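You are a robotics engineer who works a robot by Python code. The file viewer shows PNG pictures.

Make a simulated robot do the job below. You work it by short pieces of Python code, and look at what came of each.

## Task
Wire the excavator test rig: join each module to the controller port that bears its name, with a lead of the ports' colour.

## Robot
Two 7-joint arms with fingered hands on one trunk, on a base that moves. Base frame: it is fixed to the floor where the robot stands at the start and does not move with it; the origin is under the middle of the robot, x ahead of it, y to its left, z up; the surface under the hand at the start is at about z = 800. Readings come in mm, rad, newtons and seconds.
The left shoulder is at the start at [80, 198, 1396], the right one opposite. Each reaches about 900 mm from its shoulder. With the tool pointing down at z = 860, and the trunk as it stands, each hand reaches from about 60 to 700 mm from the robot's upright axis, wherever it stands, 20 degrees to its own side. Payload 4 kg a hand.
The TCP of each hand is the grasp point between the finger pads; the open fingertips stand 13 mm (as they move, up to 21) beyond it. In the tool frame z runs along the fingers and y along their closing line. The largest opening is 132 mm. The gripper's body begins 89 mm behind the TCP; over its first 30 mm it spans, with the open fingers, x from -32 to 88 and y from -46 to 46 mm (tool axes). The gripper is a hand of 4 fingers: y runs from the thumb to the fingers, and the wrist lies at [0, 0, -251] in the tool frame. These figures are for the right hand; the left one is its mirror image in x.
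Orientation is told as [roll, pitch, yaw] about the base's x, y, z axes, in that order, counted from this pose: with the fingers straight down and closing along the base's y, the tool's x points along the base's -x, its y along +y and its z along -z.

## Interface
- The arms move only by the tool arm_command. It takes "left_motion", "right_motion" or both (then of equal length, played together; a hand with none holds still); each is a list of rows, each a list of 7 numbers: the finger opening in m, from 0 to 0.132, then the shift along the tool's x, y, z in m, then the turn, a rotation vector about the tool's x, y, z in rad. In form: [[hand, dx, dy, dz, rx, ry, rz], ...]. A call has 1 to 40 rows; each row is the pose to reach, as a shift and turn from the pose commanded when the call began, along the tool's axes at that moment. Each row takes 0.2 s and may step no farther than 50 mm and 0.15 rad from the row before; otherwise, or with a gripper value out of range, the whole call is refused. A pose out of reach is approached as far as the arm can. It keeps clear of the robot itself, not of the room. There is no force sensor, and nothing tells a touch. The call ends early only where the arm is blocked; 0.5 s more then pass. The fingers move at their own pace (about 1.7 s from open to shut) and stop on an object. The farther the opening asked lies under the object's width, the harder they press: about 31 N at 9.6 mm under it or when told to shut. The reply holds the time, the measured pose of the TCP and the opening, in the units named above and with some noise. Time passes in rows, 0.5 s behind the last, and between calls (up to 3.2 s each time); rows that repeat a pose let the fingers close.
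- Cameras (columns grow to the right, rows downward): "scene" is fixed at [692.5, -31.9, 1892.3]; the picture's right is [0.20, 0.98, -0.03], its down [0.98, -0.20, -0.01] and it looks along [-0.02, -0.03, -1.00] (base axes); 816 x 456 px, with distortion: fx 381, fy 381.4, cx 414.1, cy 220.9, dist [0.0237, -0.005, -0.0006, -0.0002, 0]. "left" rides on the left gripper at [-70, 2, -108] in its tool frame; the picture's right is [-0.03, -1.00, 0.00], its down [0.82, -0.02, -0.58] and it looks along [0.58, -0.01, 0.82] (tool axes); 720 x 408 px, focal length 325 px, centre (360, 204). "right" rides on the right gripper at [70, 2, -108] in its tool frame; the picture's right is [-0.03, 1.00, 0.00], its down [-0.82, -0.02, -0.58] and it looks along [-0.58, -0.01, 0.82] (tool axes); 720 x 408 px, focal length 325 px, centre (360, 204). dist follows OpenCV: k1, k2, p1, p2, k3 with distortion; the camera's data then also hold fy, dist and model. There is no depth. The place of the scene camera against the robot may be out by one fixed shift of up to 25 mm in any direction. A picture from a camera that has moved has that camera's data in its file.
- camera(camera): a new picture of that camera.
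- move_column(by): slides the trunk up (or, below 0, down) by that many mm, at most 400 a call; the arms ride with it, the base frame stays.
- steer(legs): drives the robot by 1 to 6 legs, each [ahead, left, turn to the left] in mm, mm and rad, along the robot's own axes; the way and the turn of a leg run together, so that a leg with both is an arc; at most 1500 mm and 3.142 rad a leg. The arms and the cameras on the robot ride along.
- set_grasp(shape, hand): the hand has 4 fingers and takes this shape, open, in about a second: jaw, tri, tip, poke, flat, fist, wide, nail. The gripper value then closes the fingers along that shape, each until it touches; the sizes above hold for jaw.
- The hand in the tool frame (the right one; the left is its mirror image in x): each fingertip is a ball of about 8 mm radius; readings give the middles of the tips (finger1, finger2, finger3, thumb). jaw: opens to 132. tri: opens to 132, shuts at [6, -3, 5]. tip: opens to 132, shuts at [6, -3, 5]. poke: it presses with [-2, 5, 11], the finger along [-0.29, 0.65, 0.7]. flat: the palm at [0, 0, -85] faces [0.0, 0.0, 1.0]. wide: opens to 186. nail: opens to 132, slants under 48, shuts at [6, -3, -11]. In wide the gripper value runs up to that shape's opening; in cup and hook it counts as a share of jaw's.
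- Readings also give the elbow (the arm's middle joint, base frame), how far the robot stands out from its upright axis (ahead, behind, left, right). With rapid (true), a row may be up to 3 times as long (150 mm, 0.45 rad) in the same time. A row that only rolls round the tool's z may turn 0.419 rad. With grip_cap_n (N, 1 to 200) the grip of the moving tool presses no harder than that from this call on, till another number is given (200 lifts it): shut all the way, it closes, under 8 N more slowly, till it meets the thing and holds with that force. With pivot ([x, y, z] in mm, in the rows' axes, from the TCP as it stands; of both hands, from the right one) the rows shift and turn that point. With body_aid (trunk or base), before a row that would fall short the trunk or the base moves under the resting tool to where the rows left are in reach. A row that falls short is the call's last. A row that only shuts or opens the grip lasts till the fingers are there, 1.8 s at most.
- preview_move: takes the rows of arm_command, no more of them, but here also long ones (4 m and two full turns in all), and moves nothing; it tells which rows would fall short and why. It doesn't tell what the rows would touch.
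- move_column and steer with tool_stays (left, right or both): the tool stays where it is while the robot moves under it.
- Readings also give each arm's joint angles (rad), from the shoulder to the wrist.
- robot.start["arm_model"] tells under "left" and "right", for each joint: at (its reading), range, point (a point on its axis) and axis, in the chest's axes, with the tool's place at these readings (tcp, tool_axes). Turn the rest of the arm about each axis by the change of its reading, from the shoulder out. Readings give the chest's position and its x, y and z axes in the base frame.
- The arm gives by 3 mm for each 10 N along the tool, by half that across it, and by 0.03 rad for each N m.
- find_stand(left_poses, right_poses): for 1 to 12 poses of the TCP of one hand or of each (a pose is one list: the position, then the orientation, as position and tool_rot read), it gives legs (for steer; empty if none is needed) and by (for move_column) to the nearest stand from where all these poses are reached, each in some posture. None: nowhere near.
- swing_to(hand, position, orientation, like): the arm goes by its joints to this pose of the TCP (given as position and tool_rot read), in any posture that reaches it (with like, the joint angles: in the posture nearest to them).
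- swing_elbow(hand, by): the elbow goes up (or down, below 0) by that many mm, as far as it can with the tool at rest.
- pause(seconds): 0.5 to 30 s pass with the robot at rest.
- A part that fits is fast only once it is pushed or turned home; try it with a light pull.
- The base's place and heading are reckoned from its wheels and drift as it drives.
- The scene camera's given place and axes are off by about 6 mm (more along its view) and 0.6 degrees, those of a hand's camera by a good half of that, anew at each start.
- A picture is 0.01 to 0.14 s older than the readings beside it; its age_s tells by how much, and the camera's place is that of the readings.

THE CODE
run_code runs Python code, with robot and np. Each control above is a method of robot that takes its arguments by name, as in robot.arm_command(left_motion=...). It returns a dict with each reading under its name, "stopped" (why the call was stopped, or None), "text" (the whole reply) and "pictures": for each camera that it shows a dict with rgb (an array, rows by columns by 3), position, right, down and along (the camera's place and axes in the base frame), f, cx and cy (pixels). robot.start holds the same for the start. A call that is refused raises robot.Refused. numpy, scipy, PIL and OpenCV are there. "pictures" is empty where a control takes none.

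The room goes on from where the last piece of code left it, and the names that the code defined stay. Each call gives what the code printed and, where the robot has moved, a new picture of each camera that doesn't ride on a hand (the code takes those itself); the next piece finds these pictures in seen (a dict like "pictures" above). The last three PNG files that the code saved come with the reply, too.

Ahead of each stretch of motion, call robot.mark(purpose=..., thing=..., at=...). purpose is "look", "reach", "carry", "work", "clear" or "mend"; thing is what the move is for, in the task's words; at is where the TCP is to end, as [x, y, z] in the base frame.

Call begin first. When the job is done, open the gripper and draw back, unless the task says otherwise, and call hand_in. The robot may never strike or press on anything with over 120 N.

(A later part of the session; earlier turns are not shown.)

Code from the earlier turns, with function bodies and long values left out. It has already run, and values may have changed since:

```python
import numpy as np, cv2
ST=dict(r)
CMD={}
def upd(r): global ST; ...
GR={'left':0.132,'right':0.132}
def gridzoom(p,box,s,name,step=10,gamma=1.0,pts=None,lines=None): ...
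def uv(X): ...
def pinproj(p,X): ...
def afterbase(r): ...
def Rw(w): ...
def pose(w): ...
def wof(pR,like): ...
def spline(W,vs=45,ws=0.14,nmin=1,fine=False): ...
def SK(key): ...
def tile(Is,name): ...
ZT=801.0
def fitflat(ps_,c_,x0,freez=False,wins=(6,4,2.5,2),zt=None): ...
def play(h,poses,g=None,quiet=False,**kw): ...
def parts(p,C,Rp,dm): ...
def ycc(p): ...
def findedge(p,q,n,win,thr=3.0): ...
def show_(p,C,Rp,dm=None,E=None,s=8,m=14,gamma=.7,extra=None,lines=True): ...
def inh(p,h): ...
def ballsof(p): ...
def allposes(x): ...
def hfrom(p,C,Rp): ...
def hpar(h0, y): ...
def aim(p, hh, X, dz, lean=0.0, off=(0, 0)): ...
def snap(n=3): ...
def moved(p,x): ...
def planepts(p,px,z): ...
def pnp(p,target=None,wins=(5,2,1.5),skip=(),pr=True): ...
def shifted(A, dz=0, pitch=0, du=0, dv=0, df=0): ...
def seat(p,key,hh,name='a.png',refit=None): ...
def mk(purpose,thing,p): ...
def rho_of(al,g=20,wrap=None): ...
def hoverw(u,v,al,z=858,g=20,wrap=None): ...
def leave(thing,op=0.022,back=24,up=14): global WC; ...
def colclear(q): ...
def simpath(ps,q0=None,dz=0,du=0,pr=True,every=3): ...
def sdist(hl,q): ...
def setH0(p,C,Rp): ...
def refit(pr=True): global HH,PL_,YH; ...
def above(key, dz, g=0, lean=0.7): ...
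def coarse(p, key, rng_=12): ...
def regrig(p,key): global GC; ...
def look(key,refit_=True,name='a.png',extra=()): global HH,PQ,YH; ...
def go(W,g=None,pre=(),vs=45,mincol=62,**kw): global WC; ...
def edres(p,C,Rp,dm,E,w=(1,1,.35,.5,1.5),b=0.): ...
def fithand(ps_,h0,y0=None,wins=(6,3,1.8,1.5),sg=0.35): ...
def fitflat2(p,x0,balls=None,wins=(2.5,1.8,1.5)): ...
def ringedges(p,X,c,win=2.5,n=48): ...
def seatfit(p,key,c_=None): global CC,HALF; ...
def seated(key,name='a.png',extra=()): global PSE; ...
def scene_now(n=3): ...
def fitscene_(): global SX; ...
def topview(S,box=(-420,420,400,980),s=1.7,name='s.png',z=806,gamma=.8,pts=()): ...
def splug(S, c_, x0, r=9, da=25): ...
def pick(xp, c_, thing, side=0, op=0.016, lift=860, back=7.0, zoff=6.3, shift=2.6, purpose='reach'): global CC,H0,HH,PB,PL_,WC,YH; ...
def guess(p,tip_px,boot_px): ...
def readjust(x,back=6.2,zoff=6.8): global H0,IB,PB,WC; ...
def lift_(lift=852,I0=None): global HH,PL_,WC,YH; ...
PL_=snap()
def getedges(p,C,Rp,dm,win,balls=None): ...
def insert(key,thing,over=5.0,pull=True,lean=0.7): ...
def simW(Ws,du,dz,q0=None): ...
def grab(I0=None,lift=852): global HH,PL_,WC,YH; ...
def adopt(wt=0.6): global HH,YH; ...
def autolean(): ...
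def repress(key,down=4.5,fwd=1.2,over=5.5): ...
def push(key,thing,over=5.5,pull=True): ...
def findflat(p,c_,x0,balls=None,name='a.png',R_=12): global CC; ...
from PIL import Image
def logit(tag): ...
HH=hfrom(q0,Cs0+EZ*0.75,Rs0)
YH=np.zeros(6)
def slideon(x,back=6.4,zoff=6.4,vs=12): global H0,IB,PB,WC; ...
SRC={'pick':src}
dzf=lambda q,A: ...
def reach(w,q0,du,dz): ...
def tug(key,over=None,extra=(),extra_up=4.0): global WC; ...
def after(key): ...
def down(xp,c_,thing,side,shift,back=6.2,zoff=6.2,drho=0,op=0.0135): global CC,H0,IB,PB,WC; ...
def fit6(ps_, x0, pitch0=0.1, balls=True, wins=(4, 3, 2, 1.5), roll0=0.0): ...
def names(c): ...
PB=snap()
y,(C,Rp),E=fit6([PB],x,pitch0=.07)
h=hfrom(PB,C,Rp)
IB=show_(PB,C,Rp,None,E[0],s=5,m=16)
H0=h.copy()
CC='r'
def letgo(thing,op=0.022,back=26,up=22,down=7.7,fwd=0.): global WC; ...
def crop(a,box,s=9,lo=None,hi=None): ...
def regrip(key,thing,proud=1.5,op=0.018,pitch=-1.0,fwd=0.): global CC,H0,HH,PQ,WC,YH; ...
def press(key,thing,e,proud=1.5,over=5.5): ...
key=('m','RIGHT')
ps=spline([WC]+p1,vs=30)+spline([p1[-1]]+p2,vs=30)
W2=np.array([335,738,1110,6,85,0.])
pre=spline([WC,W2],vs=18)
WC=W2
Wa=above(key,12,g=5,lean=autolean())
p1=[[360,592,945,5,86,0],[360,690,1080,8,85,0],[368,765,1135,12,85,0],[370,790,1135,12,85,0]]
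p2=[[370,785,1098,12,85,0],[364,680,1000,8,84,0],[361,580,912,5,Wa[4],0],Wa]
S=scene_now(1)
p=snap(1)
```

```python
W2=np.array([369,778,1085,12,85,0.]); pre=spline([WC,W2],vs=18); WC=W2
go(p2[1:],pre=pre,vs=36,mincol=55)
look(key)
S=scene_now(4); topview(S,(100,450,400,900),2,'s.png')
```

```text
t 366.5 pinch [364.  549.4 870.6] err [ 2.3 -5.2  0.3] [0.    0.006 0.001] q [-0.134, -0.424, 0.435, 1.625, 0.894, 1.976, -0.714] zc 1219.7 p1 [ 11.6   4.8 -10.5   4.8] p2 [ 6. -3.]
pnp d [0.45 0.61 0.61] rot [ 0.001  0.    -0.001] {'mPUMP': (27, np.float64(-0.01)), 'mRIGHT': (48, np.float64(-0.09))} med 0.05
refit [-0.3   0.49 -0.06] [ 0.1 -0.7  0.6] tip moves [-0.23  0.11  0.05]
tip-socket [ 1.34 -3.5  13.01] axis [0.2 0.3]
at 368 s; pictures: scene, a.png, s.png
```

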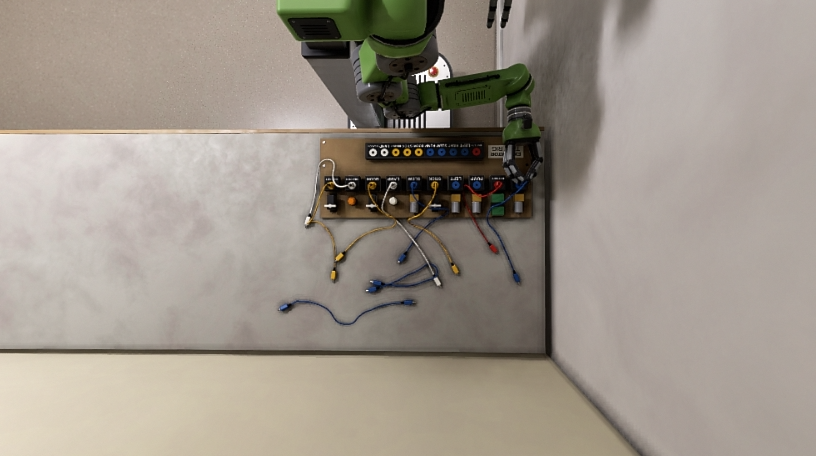

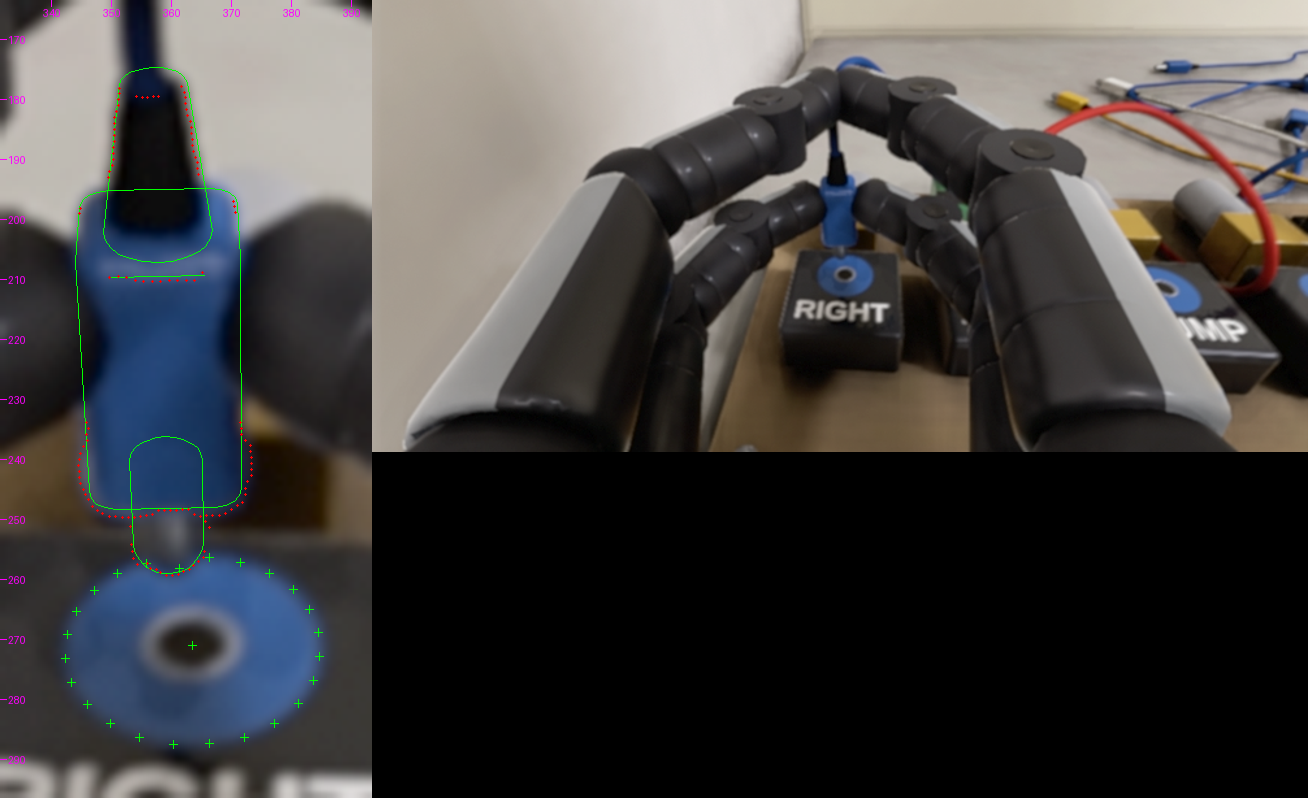

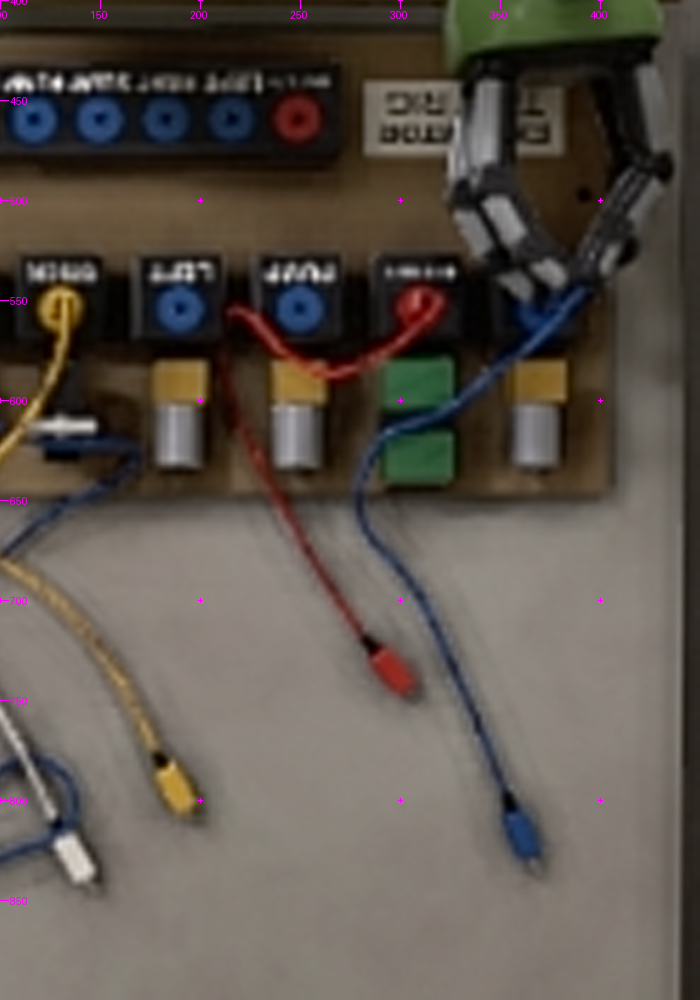

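```python
tug.__defaults__=(None,(),3.5)
adopt(); print(autolean()); insert(key,'blue plug in RIGHT module',over=6.0,lean=autolean())
```

```text
0.0
t 368.9 pinch [364.7 554.3 858.9] err [ 4.2 -4.  -1.1] [-0.001  0.006  0.006] q [-0.117, -0.421, 0.419, 1.609, 0.918, 1.953, -0.663] zc 1219.7 p1 [ 11.6   4.8 -10.5   4.8] p2 [ 6. -3.]
pnp d [-1.93  0.8   0.27] rot [ 0.001  0.001 -0.   ] {'mPUMP': (48, np.float64(-0.09)), 'mRIGHT': (40, np.float64(-0.12))} med 0.09
tip-socket [-0.28  1.35  0.73] axis [ 0.3 -0.1]
t 370.7 pinch [363.6 553.3 848.3] err [ 2.7 -3.8  4.3] [0.002 0.017 0.008] q [-0.117, -0.408, 0.407, 1.587, 0.93, 1.951, -0.635] zc 1219.4 p1 [10.7  5.2 -9.9  5.6] p2 [ 6.  -0.2]
hand: tip if no slip [ 0.35 -0.33 -9.02]  boot 0.16 front 1.25 rings 2
t 371.8 pinch [363.7 554.2 850.9] err [ 3.  -2.7 -2.8] [-0.001  0.008  0.002] q [-0.115, -0.419, 0.415, 1.602, 0.939, 1.951, -0.654] zc 1219.2 p1 [ 10.7   5.2 -10.3   5.2] p2 [ 6.  -1.1]
hand: tip if no slip [-0.27  0.96 -7.45]  boot 2.43 front 2.65 rings 2
push gave 6.2, pull gives -1.9
at 372 s; pictures: scene, a.png
```

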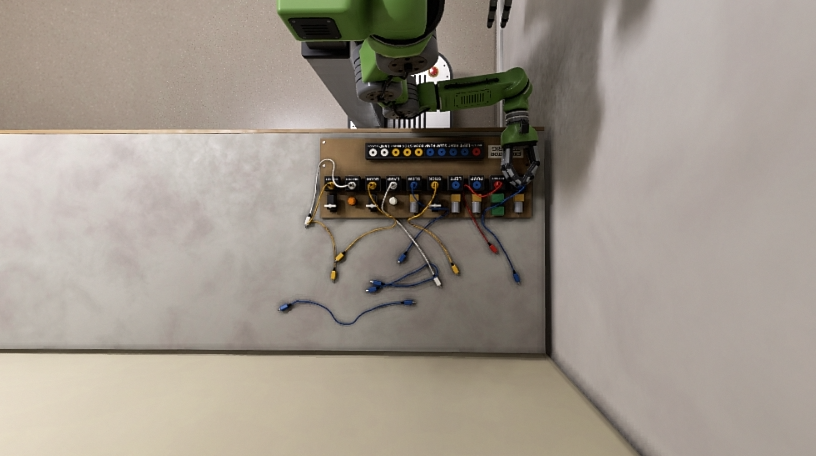

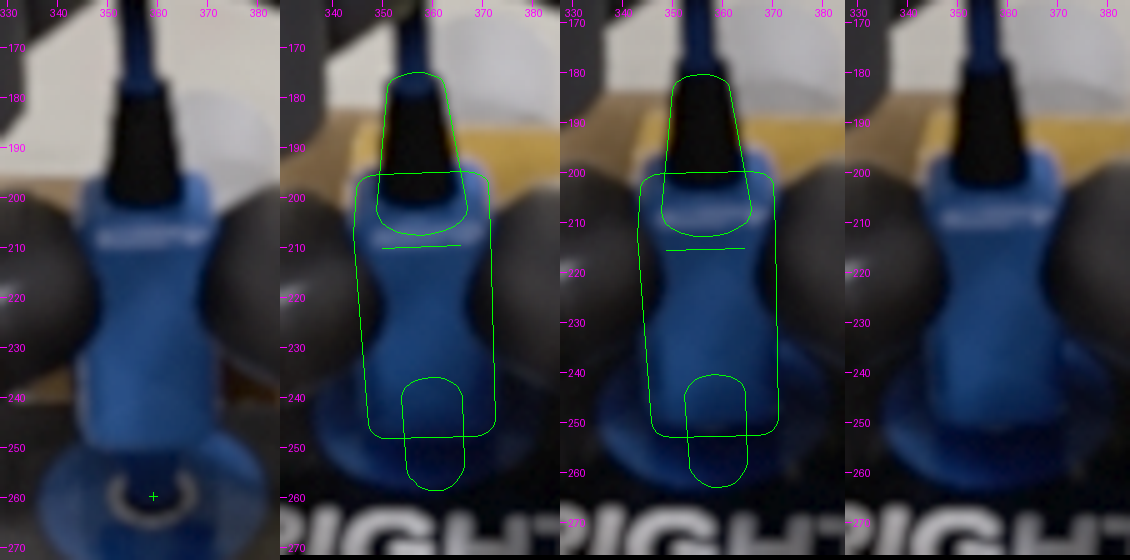

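```python
letgo('blue plug in RIGHT module',fwd=0,down=9); I=after(key); p=snap(8); tile([I,crop(p['rgb'].astype(float),(330,180,390,265),6)],'a.png')
S=scene_now(6); xa=splug(S,'b',np.array([59,888,90.]),r=5,da=15); print(xa)
Wh=hoverw(*xa,z=852,g=10,wrap=False); Wp=Wh+[165,0,0,0,0,0]; r=Wh[5]
path=[[355,572,946,0,84,r*.04],[325,700,962,-3,60,r*.3],[265,815,925,5,24,r*.7],Wp]
ps=spline([WC]+path); print(simpath(ps,every=3)[1:])
```

```text
t 374.2 pinch [359.1 528.  869.1] err [ 0.7 -3.  -0.8] [0.001 0.003 0.001] q [-0.208, -0.443, 0.466, 1.651, 0.88, 2.093, -0.806] zc 1218.6 p1 [ 19.3   4.9 -18.7   5.6] p2 [ 18.5 -19.3]
free plug: boot 0.46 front 2.10
[ 54. 888.  90.]
0 [-0.17 -0.45  0.51  1.7   0.9   2.07 -0.87] dq 0.06 col 86 elb [ 39. 336. 902.] wr [342. 284. 922.] 
3 [ 0.15 -0.42  0.64  1.87  1.21  1.93 -0.96] dq 0.15 col 75 elb [ 72. 331. 910.] wr [ 350.  374. 1032.] 
6 [ 0.5  -0.31  0.72  1.9   1.59  1.96 -0.99] dq 0.11 col 91 elb [111. 354. 919.] wr [ 330.  475. 1098.] 
9 [ 0.83 -0.15  0.78  1.78  1.86  2.18 -1.05] dq 0.11 col 119 elb [138. 407. 939.] wr [ 293.  576. 1143.] 
12 [ 1.1   0.06  0.8   1.51  2.01  2.43 -1.08] dq 0.11 col 145 elb [141. 473. 968.] wr [ 250.  685. 1161.] 
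15 [ 1.26  0.35  0.67  1.16  2.06  2.57 -0.99] dq 0.12 col 161 elb [ 135.  540. 1004.] wr [ 217.  798. 1148.] 
18 [ 1.35  0.7   0.36  0.85  2.18  2.47 -0.74] dq 0.08 col 177 elb [ 128.  596. 1039.] wr [ 194.  888. 1108.] 
(np.int64(0), np.float64(75.40466798345675), np.float64(901.9793566140979))
at 374 s; pictures: scene, a.png
```

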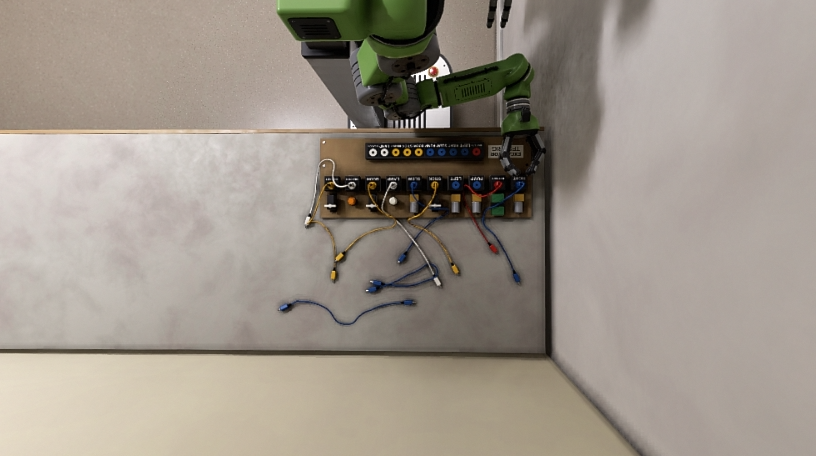

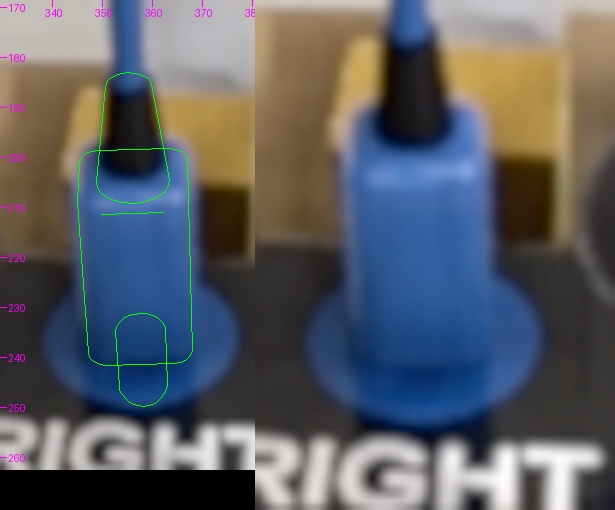

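```python
mk('reach','blue lead',pose(Wh)[0]); go(path,0.018,mincol=55)
afterbase(robot.steer(legs=[[-165,0,0]])); WC=wof(CMD['right'],WC); print(WC)
PH=snap(); xp=findflat(PH,'b',xa,R_=10)
```

```text
t 378.8 pinch [212.6 884.5 851.4] err [ 0.6 -3.7 -0.6] [0.007 0.    0.006] q [1.346, 0.658, 0.401, 0.871, 2.168, 2.485, -0.742] zc 1218.2 p1 [ 16.9   4.8 -15.6   4.8] p2 [ 17.3 -16.6]
base uv [-175.649  130.263] psi 89.88958813271815 stopped None out [400.0, 275.0, 334.0, 811.0]
R [ 26.028 886.279 855.   ] L [129.976  50.056 855.1  ]
right t 380.7 pos [873.5, -152.2, 855.0] rot [-0.005, -0.003, 1.364] w 17.3 stopped None
  q [1.347, 0.66, 0.398, 0.871, 2.171, 2.484, -0.744] chest [96.2, -200.1, 1219.2] tips [[18.3, 17.3, 5.5], [-18.1, 16.9, 4.8], [-17.8, -15.6, 4.8], [19.0, -16.6, 5.8]]
[  44.043  886.392  850.054   10.       0.313 -100.283]
plug [ 53.2 888.8  93.6] edges [103, 19, 19, 0, 6] res 0.38 OK
at 381 s; pictures: scene, a.png
```

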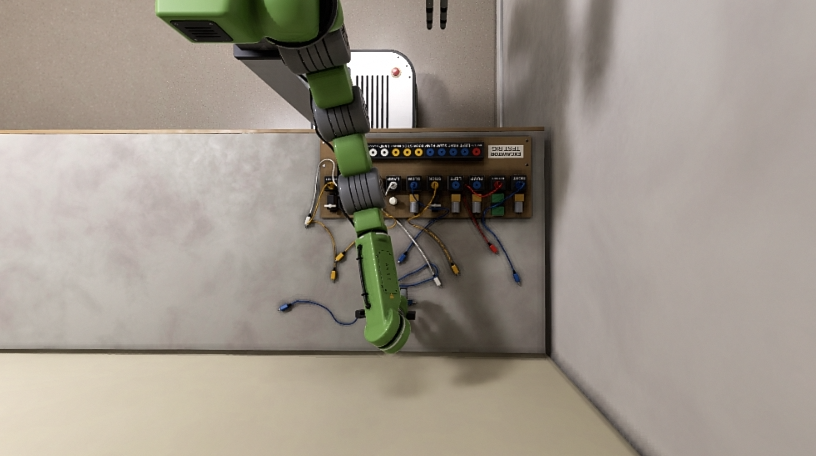

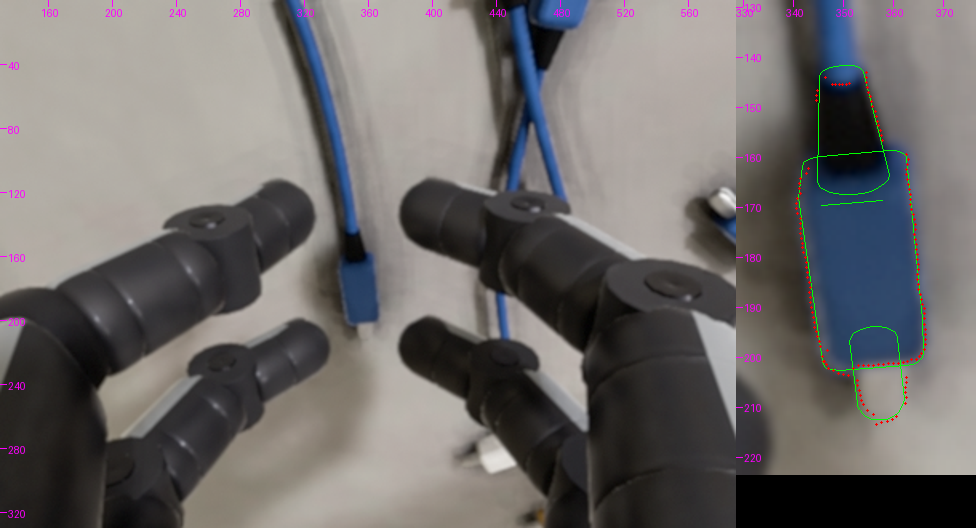

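```python
pick(xp,'b','blue lead',side=0,back=6.2,zoff=6.0,lift=850)
```

```text
t 382.4 pinch [ 51.6 887.3 809.2] err [ 4.5 -1.9  2.2] [-0.     0.002  0.001] q [1.342, 0.703, 0.269, 0.848, 2.304, 2.295, -0.674] zc 1219.7 p1 [ 15.1   5.  -15.5   5.2] p2 [ 14.8 -14.4]
on table [ 55.8 886.3  93.8] H0 [-22.3   0.8   7.7] -0.3 zfit 7.7
Traceback (most recent call last):
  File "code165", line 1, in <module>
    pick(xp,'b','blue lead',side=0,back=6.2,zoff=6.0,lift=850)
    ~~~~^^^^^^^^^^^^^^^^^^^^^^^^^^^^^^^^^^^^^^^^^^^^^^^^^^^^^^
RuntimeError: check the grasp
at 382 s; pictures: scene, a.png
```

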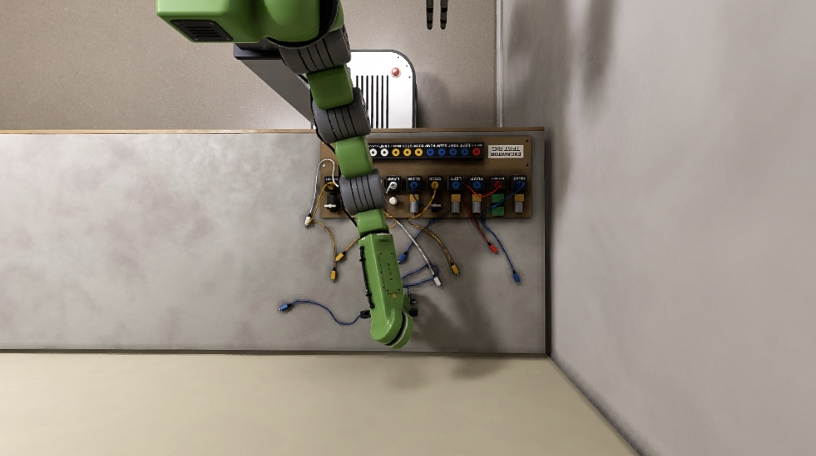

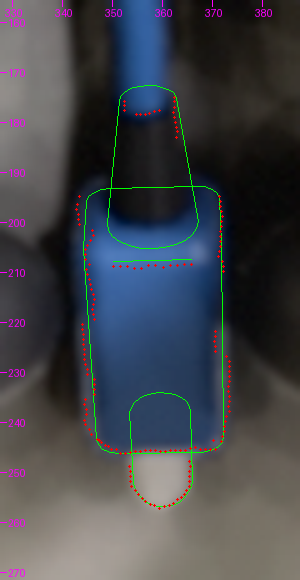

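```python
def nudge(want=-24.5):
    global WC,PB,H0,IB
    R=Rw(WC); d=uv(R[:,0])*(H0[0]-want)+uv(R[:,1])*H0[1]*.7
    W1=WC.copy(); W1[:2]+=d[:2]*.7; W1[2]=ZT+10.5; W2=WC.copy(); W2[:2]+=d[:2]; W15=W2.copy(); W15[2]=ZT+10
    play('right',[pose(W1),pose(W15),pose(W2)]); WC=W2
    PB=snap(); pT,RT=PB['tool']; g=uv(pT+RT@np.array([want,0,7.7])); x=np.array([g[0],g[1],WC[3]+WC[5]+180])
    x,(C,Rp),E=fitflat2(PB,fitflat([PB],CC,x,wins=(6,4,2.5,2))[0][:3],ballsof(PB)); H0=setH0(PB,C,Rp); IB=show_(PB,C,Rp,None,E,s=5,m=16)
    print('on table',x.round(1),'H0',H0[:3].round(1),np.degrees(H0[5]).round(1),[len(e) for e in E])
nudge(); assert -26.5<H0[0]<-23
grab(IB,lift=850)
```

```text
t 383.3 pinch [ 47.8 887.6 809. ] err [ 3.  -1.2  2. ] [-0.002  0.001  0.001] q [1.349, 0.698, 0.274, 0.852, 2.3, 2.3, -0.682] zc 1219.7 p1 [ 15.1   5.  -15.5   5.2] p2 [ 16.4 -14.4]
on table [ 55.4 886.9  93.5] H0 [-25.8   0.3   7.7] 0.1 [119, 6, 25, 8, 6]
t 386.0 pinch [ 47.5 886.9 852.1] err [ 2.7 -1.9  2.1] [-0.002  0.001  0.001] q [1.349, 0.682, 0.393, 0.84, 2.18, 2.47, -0.803] zc 1219.2 p1 [ 7.2  2.3 -4.3  2.7] p2 [ 9.5 -6.7]
in hand [0.   2.49 0.  ] [-0.  16.  -9.9] [0, 10, 0, 0, 0]
Traceback (most recent call last):
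  File "code166", line 10, in <module>
    grab(IB,lift=850)
    ~~~~^^^^^^^^^^^^^
  File "code74", line 9, in grab
    if f[1,1]-f[2,1]<16: raise RuntimeError('empty pinch')
                         ^^^^^^^^^^^^^^^^^^^^^^^^^^^^^^^^^
RuntimeError: empty pinch
at 386 s; pictures: scene, a.png
```

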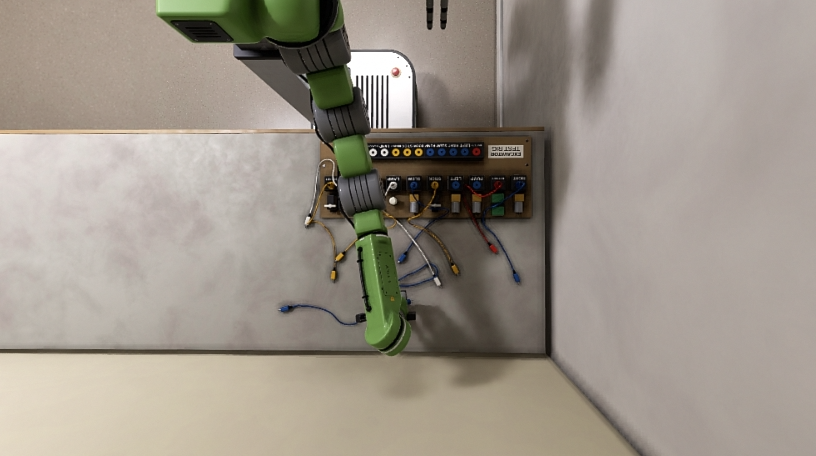

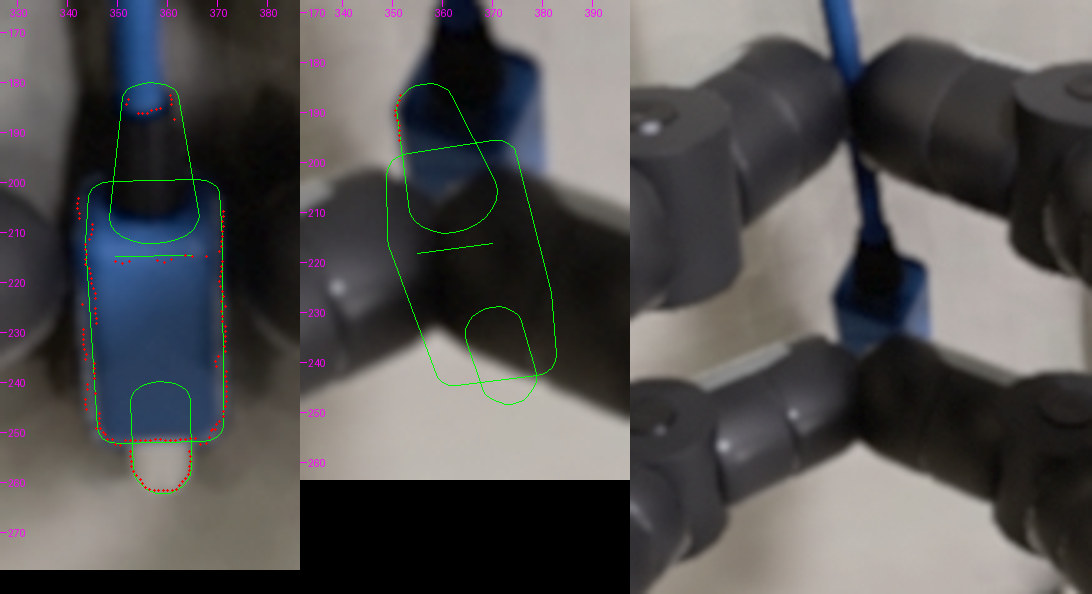

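```python
def grab(I0=None,lift=852,w=0.0065):
    global WC,HH,YH,PL_
    W4=WC.copy(); W4[2]=lift; A=CMD['right']
    play('right',[A,A,A]+spline([WC,W4],vs=14),w,grip_cap_n=12); WC=W4
    PL_=snap(); YH,HH,E=fithand([PL_],H0); print('in hand',YH[:3].round(2),np.degrees(YH[3:]).round(1),[len(e) for e in E])
    tile(([I0] if I0 else [])+[show_(PL_,*inh(PL_,HH),None,E,s=5,m=16),gridzoom(PL_,(290,100,430,280),3.3,None,step=0,gamma=.7)],'a.png')
    f=PL_['raw']['tips']
    if len(E[0])<25: raise RuntimeError('empty pinch')
SRC['pick']=SRC['pick'].replace("-27.3<H0[0]<-23","-25.6<H0[0]<-21.8").replace("back=7.0","back=5.4"); exec(SRC['pick'])
W1=WC.copy(); W1[0]-=6; W1[2]=823; mk('mend','blue lead',pose(W1)[0])
play('right',spline([WC,W1],vs=10)); WC=W1
W2=WC.copy(); W2[2]=838
play('right',[pose(W1),pose((W1+W2)/2),pose(W2)],0.02,grip_cap_n=200); WC=W2
PH=snap(); xp=findflat(PH,'b',np.array([48,887,93.]),R_=12)
```

```text
t 387.0 pinch [ 40.4 888.2 824.4] err [ 1.7 -0.6  1.4] [-0.004  0.002 -0.001] q [1.358, 0.681, 0.326, 0.855, 2.251, 2.372, -0.742] zc 1219.2 p1 [ 7.2  2.3 -4.3  2.7] p2 [ 9.5 -6.7]
t 388.7 pinch [ 42.  887.7 839.4] err [ 3.2 -1.1  1.4] [-0.002  0.002 -0.001] q [1.358, 0.672, 0.372, 0.853, 2.208, 2.433, -0.784] zc 1219.2 p1 [ 18.1   6.1 -17.4   4.5] p2 [ 17.4 -17.9]
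plug [ 46.8 883.5 100.3] edges [109, 16, 18, 0, 6] res 0.30 OK
at 389 s; pictures: scene, a.png
```

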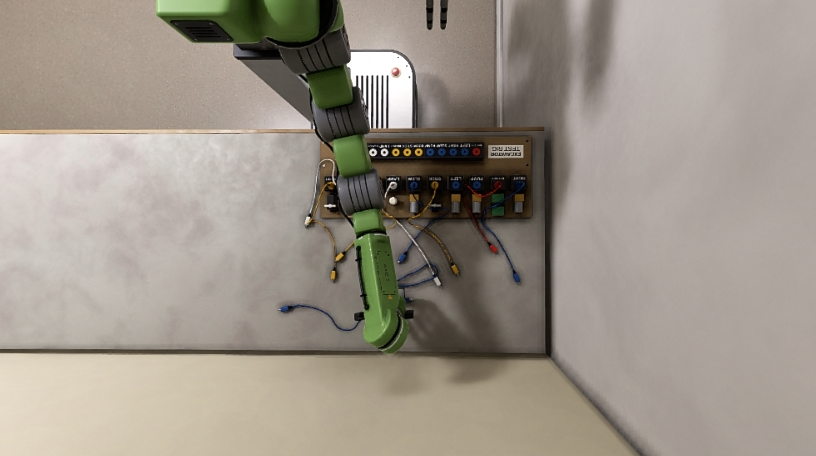

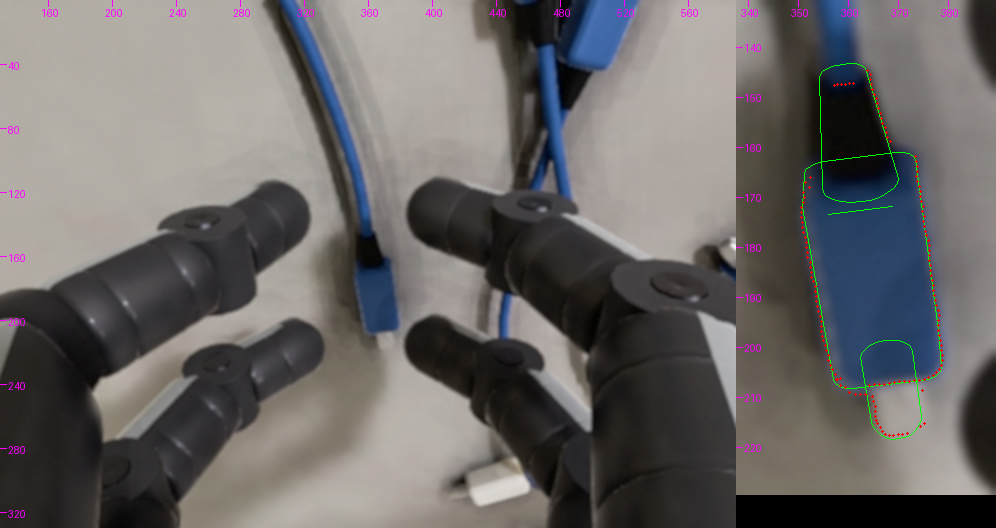

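```python
pick(xp,'b','blue lead',side=0,back=5.4,zoff=4.8,lift=850)
```

```text
t 390.1 pinch [ 39.9 884.7 808.5] err [-1.7  0.1  2.7] [0.008 0.002 0.003] q [1.358, 0.668, 0.307, 0.855, 2.3, 2.299, -0.808] zc 1219.2 p1 [ 14.6   4.4 -14.6   5.1] p2 [ 13.5 -15.4]
on table [ 46.2 883.3 104. ] H0 [-25.    0.2   7.7] -3.9 zfit 7.0
t 392.4 pinch [ 41.2 885.6 851.2] err [-0.3  1.1  1.2] [-0.001  0.001  0.003] q [1.358, 0.67, 0.415, 0.824, 2.185, 2.464, -0.925] zc 1219.7 p1 [ 11.    5.  -12.1   4.7] p2 [ 7.3 -9.2]
in hand [-0.31  0.07 -0.12] [0.  2.5 3.4] [60, 30, 22, 1, 6]
at 392 s; pictures: scene, a.png
```

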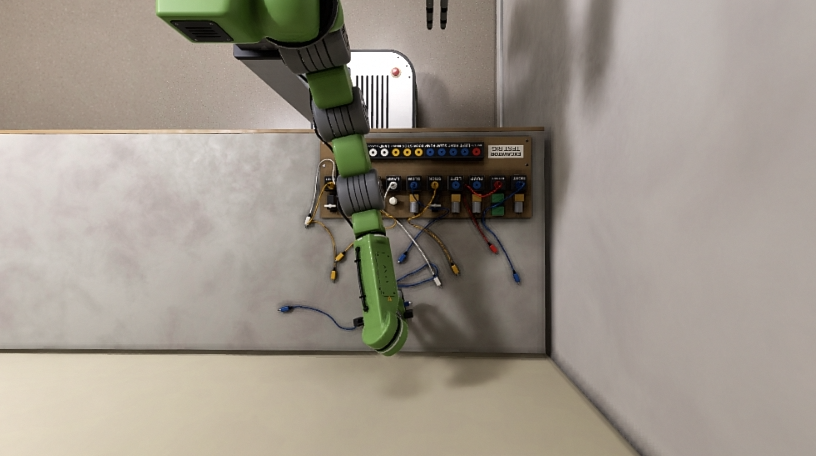

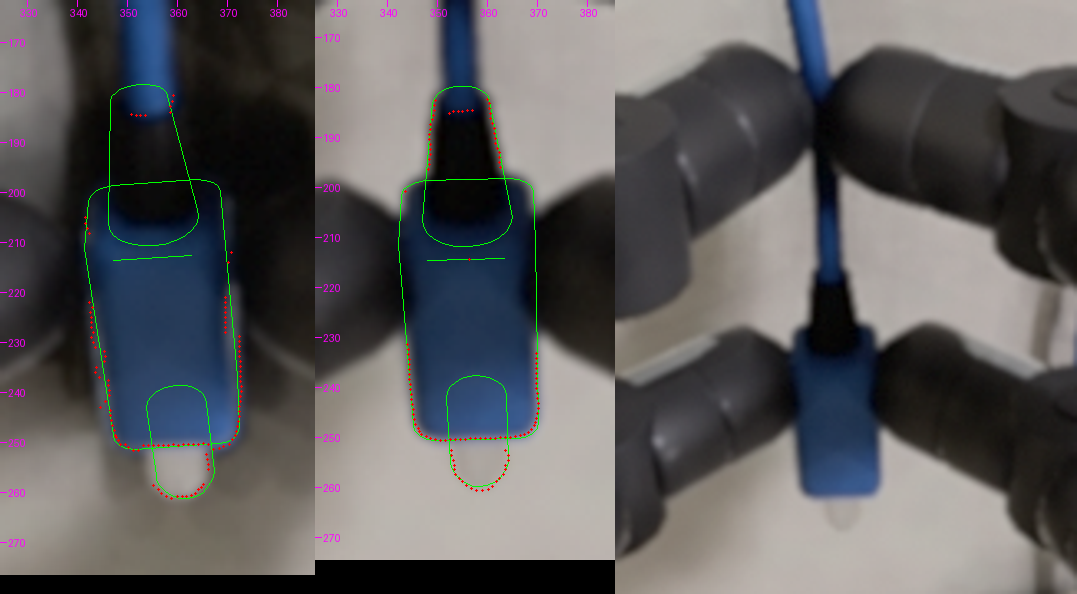

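```python
def push(key,thing,over=5.5,pull=True):
    e=look(key,False,None); I=show_(PQ,*inh(PQ,HH),None,None,s=5,m=14,extra=pinproj(PQ,SK(key)),lines=False)
    if np.hypot(*e[:2])>2.0 or not 0.3<e[2]<5: I.save('a.png'); raise RuntimeError('look again')
    A=shifted(CMD['right'],0,0,-e[0],-e[1]); D=e[2]+9.2+over
    mk('work',thing,shifted(A,-D)[0])
    first=[shifted(A,-max(e[2]-1.5,0))] if np.hypot(*e[:2])>0.6 else []
    ps=first+[shifted(A,-D*t,pp) for t,pp in ((.2,0),(.38,.1),(.52,.3),(.66,.6),(.8,.9),(.91,1.1),(1,1.2))]
    play('right',ps,[GR['right']]*(len(ps)-4)+[0.002]*4,grip_cap_n=200)
    e2,z,I2=seated(key,extra=[I])
    if z>0.7: raise RuntimeError('not home?')
    if pull: tug(key,over,[I,I2])
key=('m','LEFT'); Wa=above(key,12,g=0,lean=autolean()); print(Wa,WC)
p1=[[48,885,930,10,16,-80],[75,880,1060,8,55,-40],[120,860,1165,5,82,-5],[215,800,1180,3,85,0],[258,768,1170,3,85,0]]
ps=spline([WC]+p1,vs=30); print(len(ps),simpath(ps,every=4)[1:])
mk('carry','blue lead',pose(Wa)[0]); go(p1,vs=28,mincol=55)
S=scene_now(1); topview(S,(0,450,550,1000),1.8,'s.png'); p=snap(1); Image.fromarray(p['rgb']).save('h.png')
```

```text
[188.629 554.405 872.176   0.     87.524   0.   ] [ 41.518 884.433 850.     10.      0.    -89.709]
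0 [ 1.35  0.61  0.48  0.89  2.16  2.49 -0.97] dq 0.07 col 172 elb [ -41.  587. 1035.] wr [  23.  875. 1122.] 
4 [ 1.32  0.33  0.75  1.28  2.18  2.41 -1.19] dq 0.10 col 158 elb [ -42.  544. 1012.] wr [  18.  778. 1202.] 
8 [ 1.24  0.17  0.78  1.59  2.29  2.09 -1.36] dq 0.09 col 151 elb [-37. 508. 985.] wr [  29.  700. 1217.] 
12 [ 1.11  0.09  0.78  1.77  2.28  1.74 -1.56] dq 0.09 col 147 elb [-23. 481. 971.] wr [  56.  642. 1220.] 
16 [ 0.84  0.09  0.76  1.78  2.01  1.52 -1.67] dq 0.11 col 148 elb [ 14. 456. 969.] wr [ 133.  590. 1219.] 
20 [ 0.52  0.18  0.73  1.65  1.63  1.6  -1.55] dq 0.08 col 156 elb [ 63. 424. 979.] wr [ 234.  522. 1214.] 
21 [ 0.49  0.19  0.72  1.64  1.6   1.61 -1.53] dq 0.03 col 157 elb [ 66. 419. 979.] wr [ 245.  515. 1210.] 
22 (np.int64(0), np.float64(146.07588552501895), np.float64(966.4704251787599))
t 397.3 pinch [ 257.4  767.  1171.2] err [-0.7 -1.   1.2] [-0.005  0.002  0.005] q [0.49, 0.182, 0.74, 1.63, 1.595, 1.62, -1.539] zc 1217.2 p1 [ 12.4   6.7 -12.1   4.7] p2 [ 11.8 -10.3]
at 398 s; pictures: scene, s.png, h.png
```

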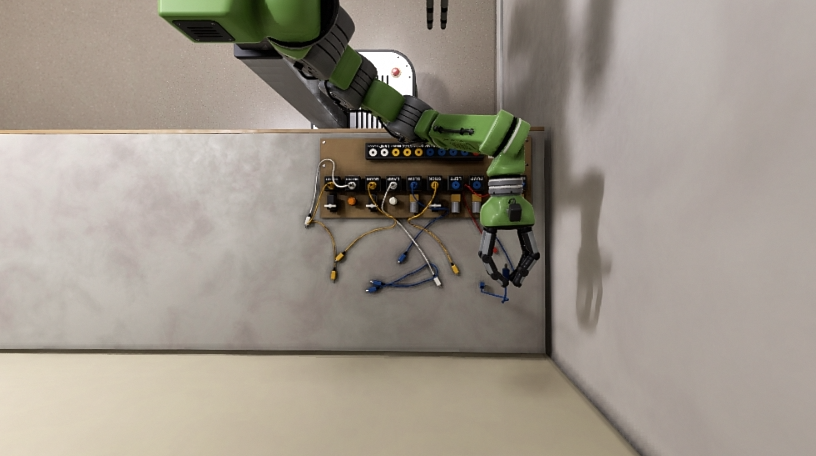

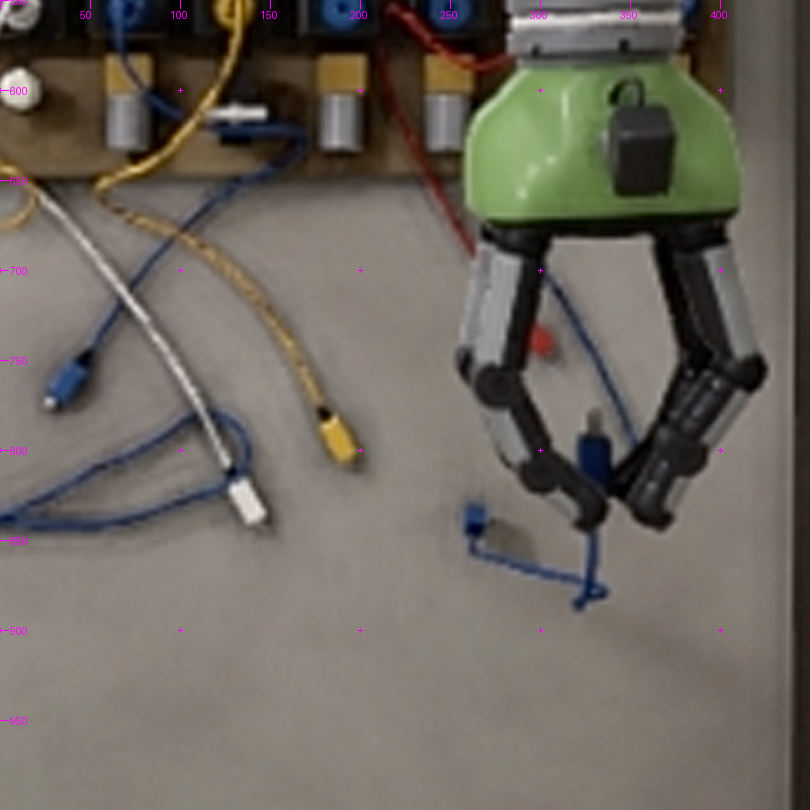

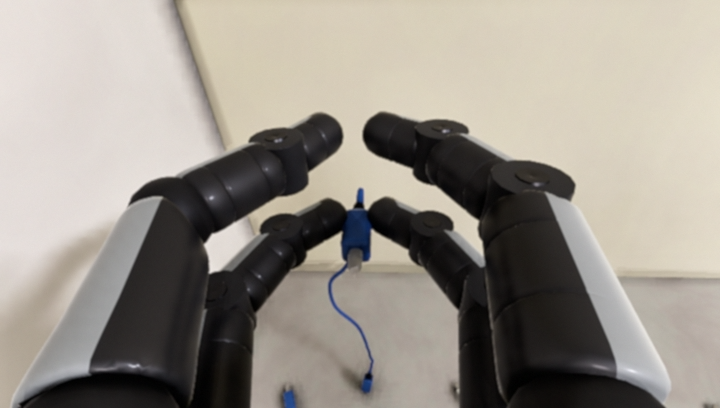

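```python
def grab(I0=None,lift=852,w=0.0065):
    global WC,HH,YH,PL_
    W4=WC.copy(); W4[2]=lift; A=CMD['right']; ps=[A,A,A]+spline([WC,W4],vs=14)
    play('right',ps,[w]*5+[0.002]*(len(ps)-5),grip_cap_n=12); WC=W4
    PL_=snap(); YH,HH,E=fithand([PL_],H0); print('in hand',YH[:3].round(2),np.degrees(YH[3:]).round(1),[len(e) for e in E])
    tile(([I0] if I0 else [])+[show_(PL_,*inh(PL_,HH),None,E,s=5,m=16),gridzoom(PL_,(290,100,430,280),3.3,None,step=0,gamma=.7)],'a.png')
    if len(E[0])<25: raise RuntimeError('empty pinch')
path=[[280,885,1160,5,85,0],[282,890,1105,5,82,0],[262,815,975,8,65,0],[242,735,862,10,42,0],[238,718,820,10,28,0]]
ps=spline([WC]+path,vs=26); print(simpath(ps,pr=False)[1:])
mk('mend','blue lead',ps[-1][0]); go(path,vs=26,mincol=55)
p=snap(); Image.fromarray(p['rgb']).save('h.png')
S=scene_now(2); topview(S,(0,450,550,1020),1.8,'s.png')
```

```text
(np.int64(0), np.float64(136.84343800426575), np.float64(931.1728311989693))
t 402.6 pinch [238.2 717.6 821.5] err [ 0.2 -0.4  1.5] [-0.001  0.002  0.002] q [0.728, 0.014, 0.686, 1.37, 2.155, 2.047, -1.677] zc 1217.2 p1 [ 11.7   5.5 -11.2   4.8] p2 [ 11.8 -10.3]
at 403 s; pictures: scene, h.png, s.png
```

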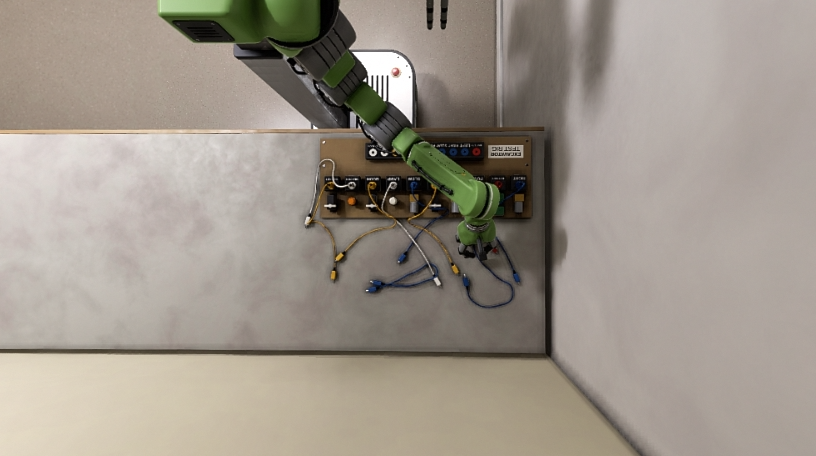

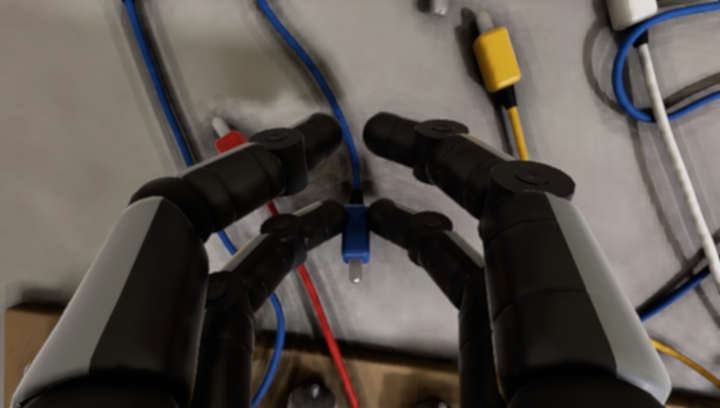

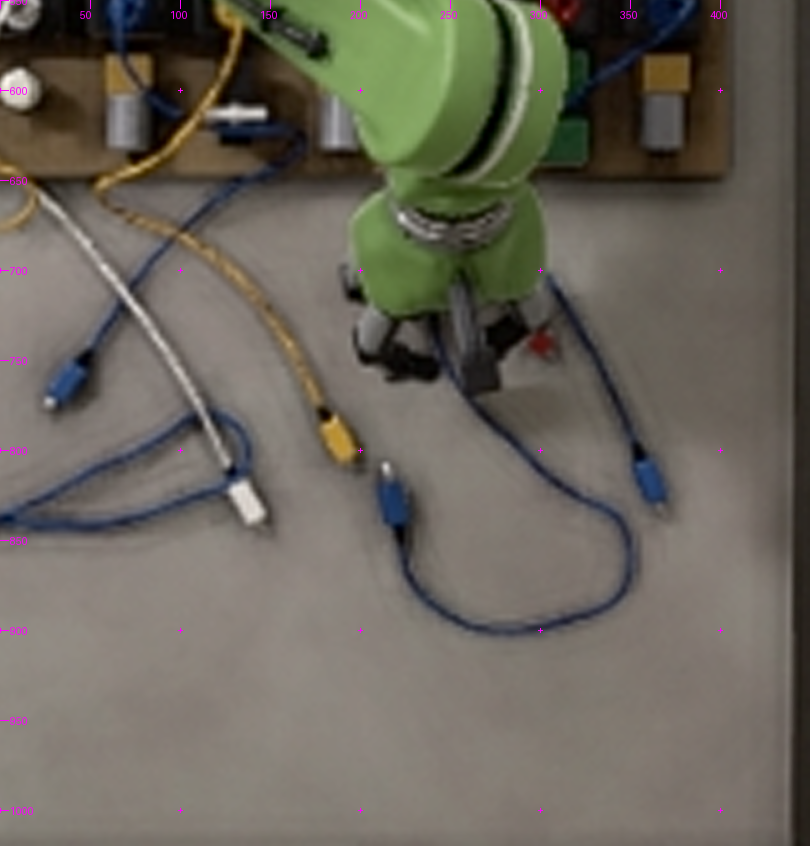

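```python
W3=np.array([237,716,ZT+5.5,10,0,0.]); go([[237.5,717,813,10,10,0],W3],vs=10)
play('right',[CMD['right']],0.016,grip_cap_n=12)
def refit_flat(want=-24.5):
    global PB,H0,IB
    PB=snap(); pT,RT=PB['tool']; g=uv(pT+RT@np.array([want,0,7.7])); x=np.array([g[0],g[1],WC[3]+WC[5]+180])
    x,(C,Rp),E=fitflat2(PB,fitflat([PB],CC,x,wins=(6,4,2.5,2))[0][:3],ballsof(PB)); H0=setH0(PB,C,Rp); IB=show_(PB,C,Rp,None,E,s=5,m=16)
    print('on table',x.round(1),'H0',H0[:3].round(1),np.degrees(H0[5]).round(1),[len(e) for e in E]); tile([IB,gridzoom(PB,(270,70,440,290),2.8,None,step=0,gamma=.6)],'a.png')
refit_flat()
```

```text
t 405.0 pinch [235.5 715.2 808.7] err [-1.6 -0.8  2.3] [0.001 0.003 0.004] q [0.874, 0.361, 0.663, 0.871, 2.211, 2.429, -1.977] zc 1217.3 p1 [ 9.2  3.7 -8.8  3.7] p2 [ 11.8 -10.3]
t 405.9 pinch [235.4 715.2 808.4] err [-1.7 -0.8  2. ] [0.002 0.005 0.005] q [0.874, 0.36, 0.663, 0.874, 2.211, 2.426, -1.976] zc 1217.2 p1 [ 14.7   4.1 -15.8   4.2] p2 [ 13.8 -17.5]
on table [233.5 705.6 196.5] H0 [-28.4   0.2   7.7] -6.8 [120, 0, 10, 0, 0]
at 406 s; pictures: scene, a.png
```

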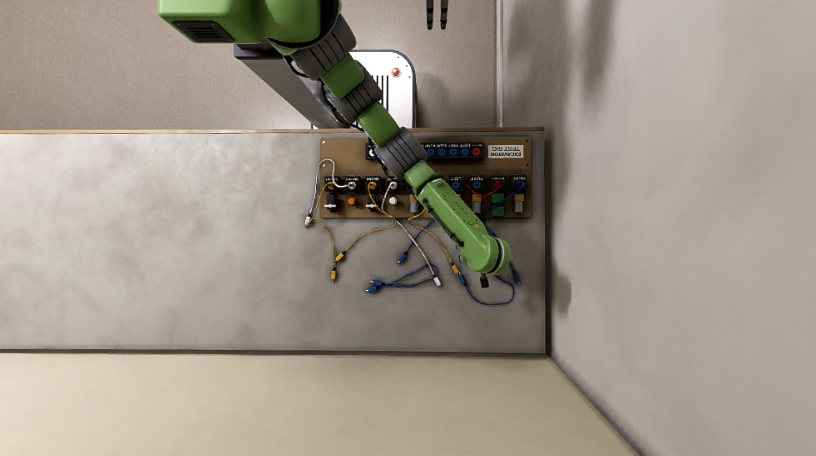

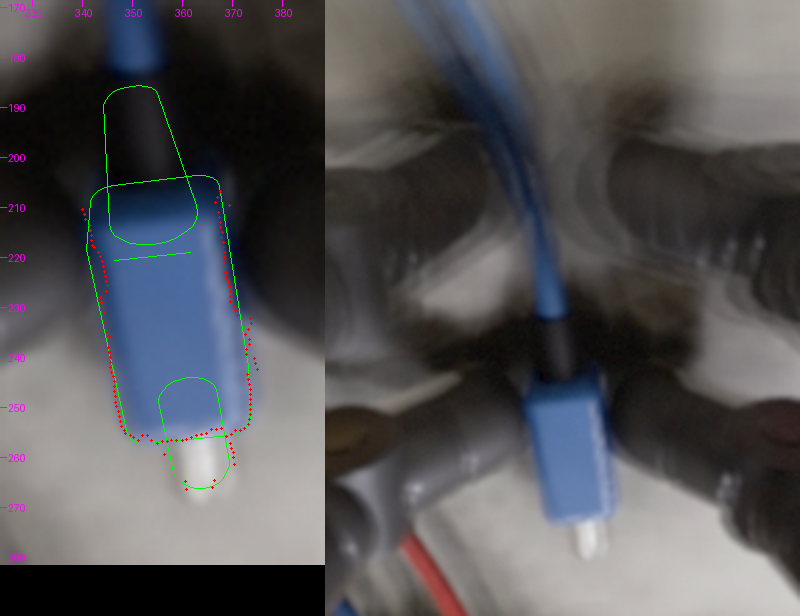

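```python
r=upd(robot.camera(camera='right')); print(ST['right_fingertips'])
refit_flat(-26)
x_=np.array([233.5,707,196.]); y,(C,Rp),E=fit6([PB],x_,pitch0=-.1); h=hfrom(PB,C,Rp); print(y[:3].round(1),np.degrees(y[3:5]).round(1),y[5:].round(2),'in tool',h[:3].round(1),np.degrees(h[3:]).round(1))
tile([IB,show_(PB,C,Rp,None,E[0],s=5,m=16),gridzoom(PB,(270,40,440,290),2.5,None,step=0,gamma=.6)],'a.png')
```

```text
Traceback (most recent call last):
  File "code172", line 1, in <module>
    r=upd(robot.camera(camera='right')); print(ST['right_fingertips'])
                                               ~~^^^^^^^^^^^^^^^^^^^^
KeyError: 'right_fingertips'
at 407 s; pictures: none, as the robot has not moved
```

```python
upd(robot.pause(seconds=0.5)); print(ST['right_fingertips'])
refit_flat(-26)
x_=np.array([233.5,707,196.]); y,(C,Rp),E=fit6([PB],x_,pitch0=-.1); h=hfrom(PB,C,Rp); print(y[:3].round(1),np.degrees(y[3:5]).round(1),y[5:].round(2),'in tool',h[:3].round(1),np.degrees(h[3:]).round(1))
tile([IB,show_(PB,C,Rp,None,E[0],s=5,m=16),gridzoom(PB,(270,40,440,290),2.5,None,step=0,gamma=.6)],'a.png')
```

```text
[[17.1, 15.5, 5.3], [-18.1, 17.5, 4.6], [-18.0, -16.0, 5.1], [19.4, -16.4, 5.0]]
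on table [232.1 707.7 200.2] H0 [-26.1   2.    7.7] -10.4 [122, 13, 16, 0, 0]
[232.6 710.1 201. ] [-10.3  -0.6] [ 0.47 -0.21] in tool [-23.6   1.9   5.4] [ -0.4 -10.5 -11.2]
at 407 s; pictures: scene, a.png
```

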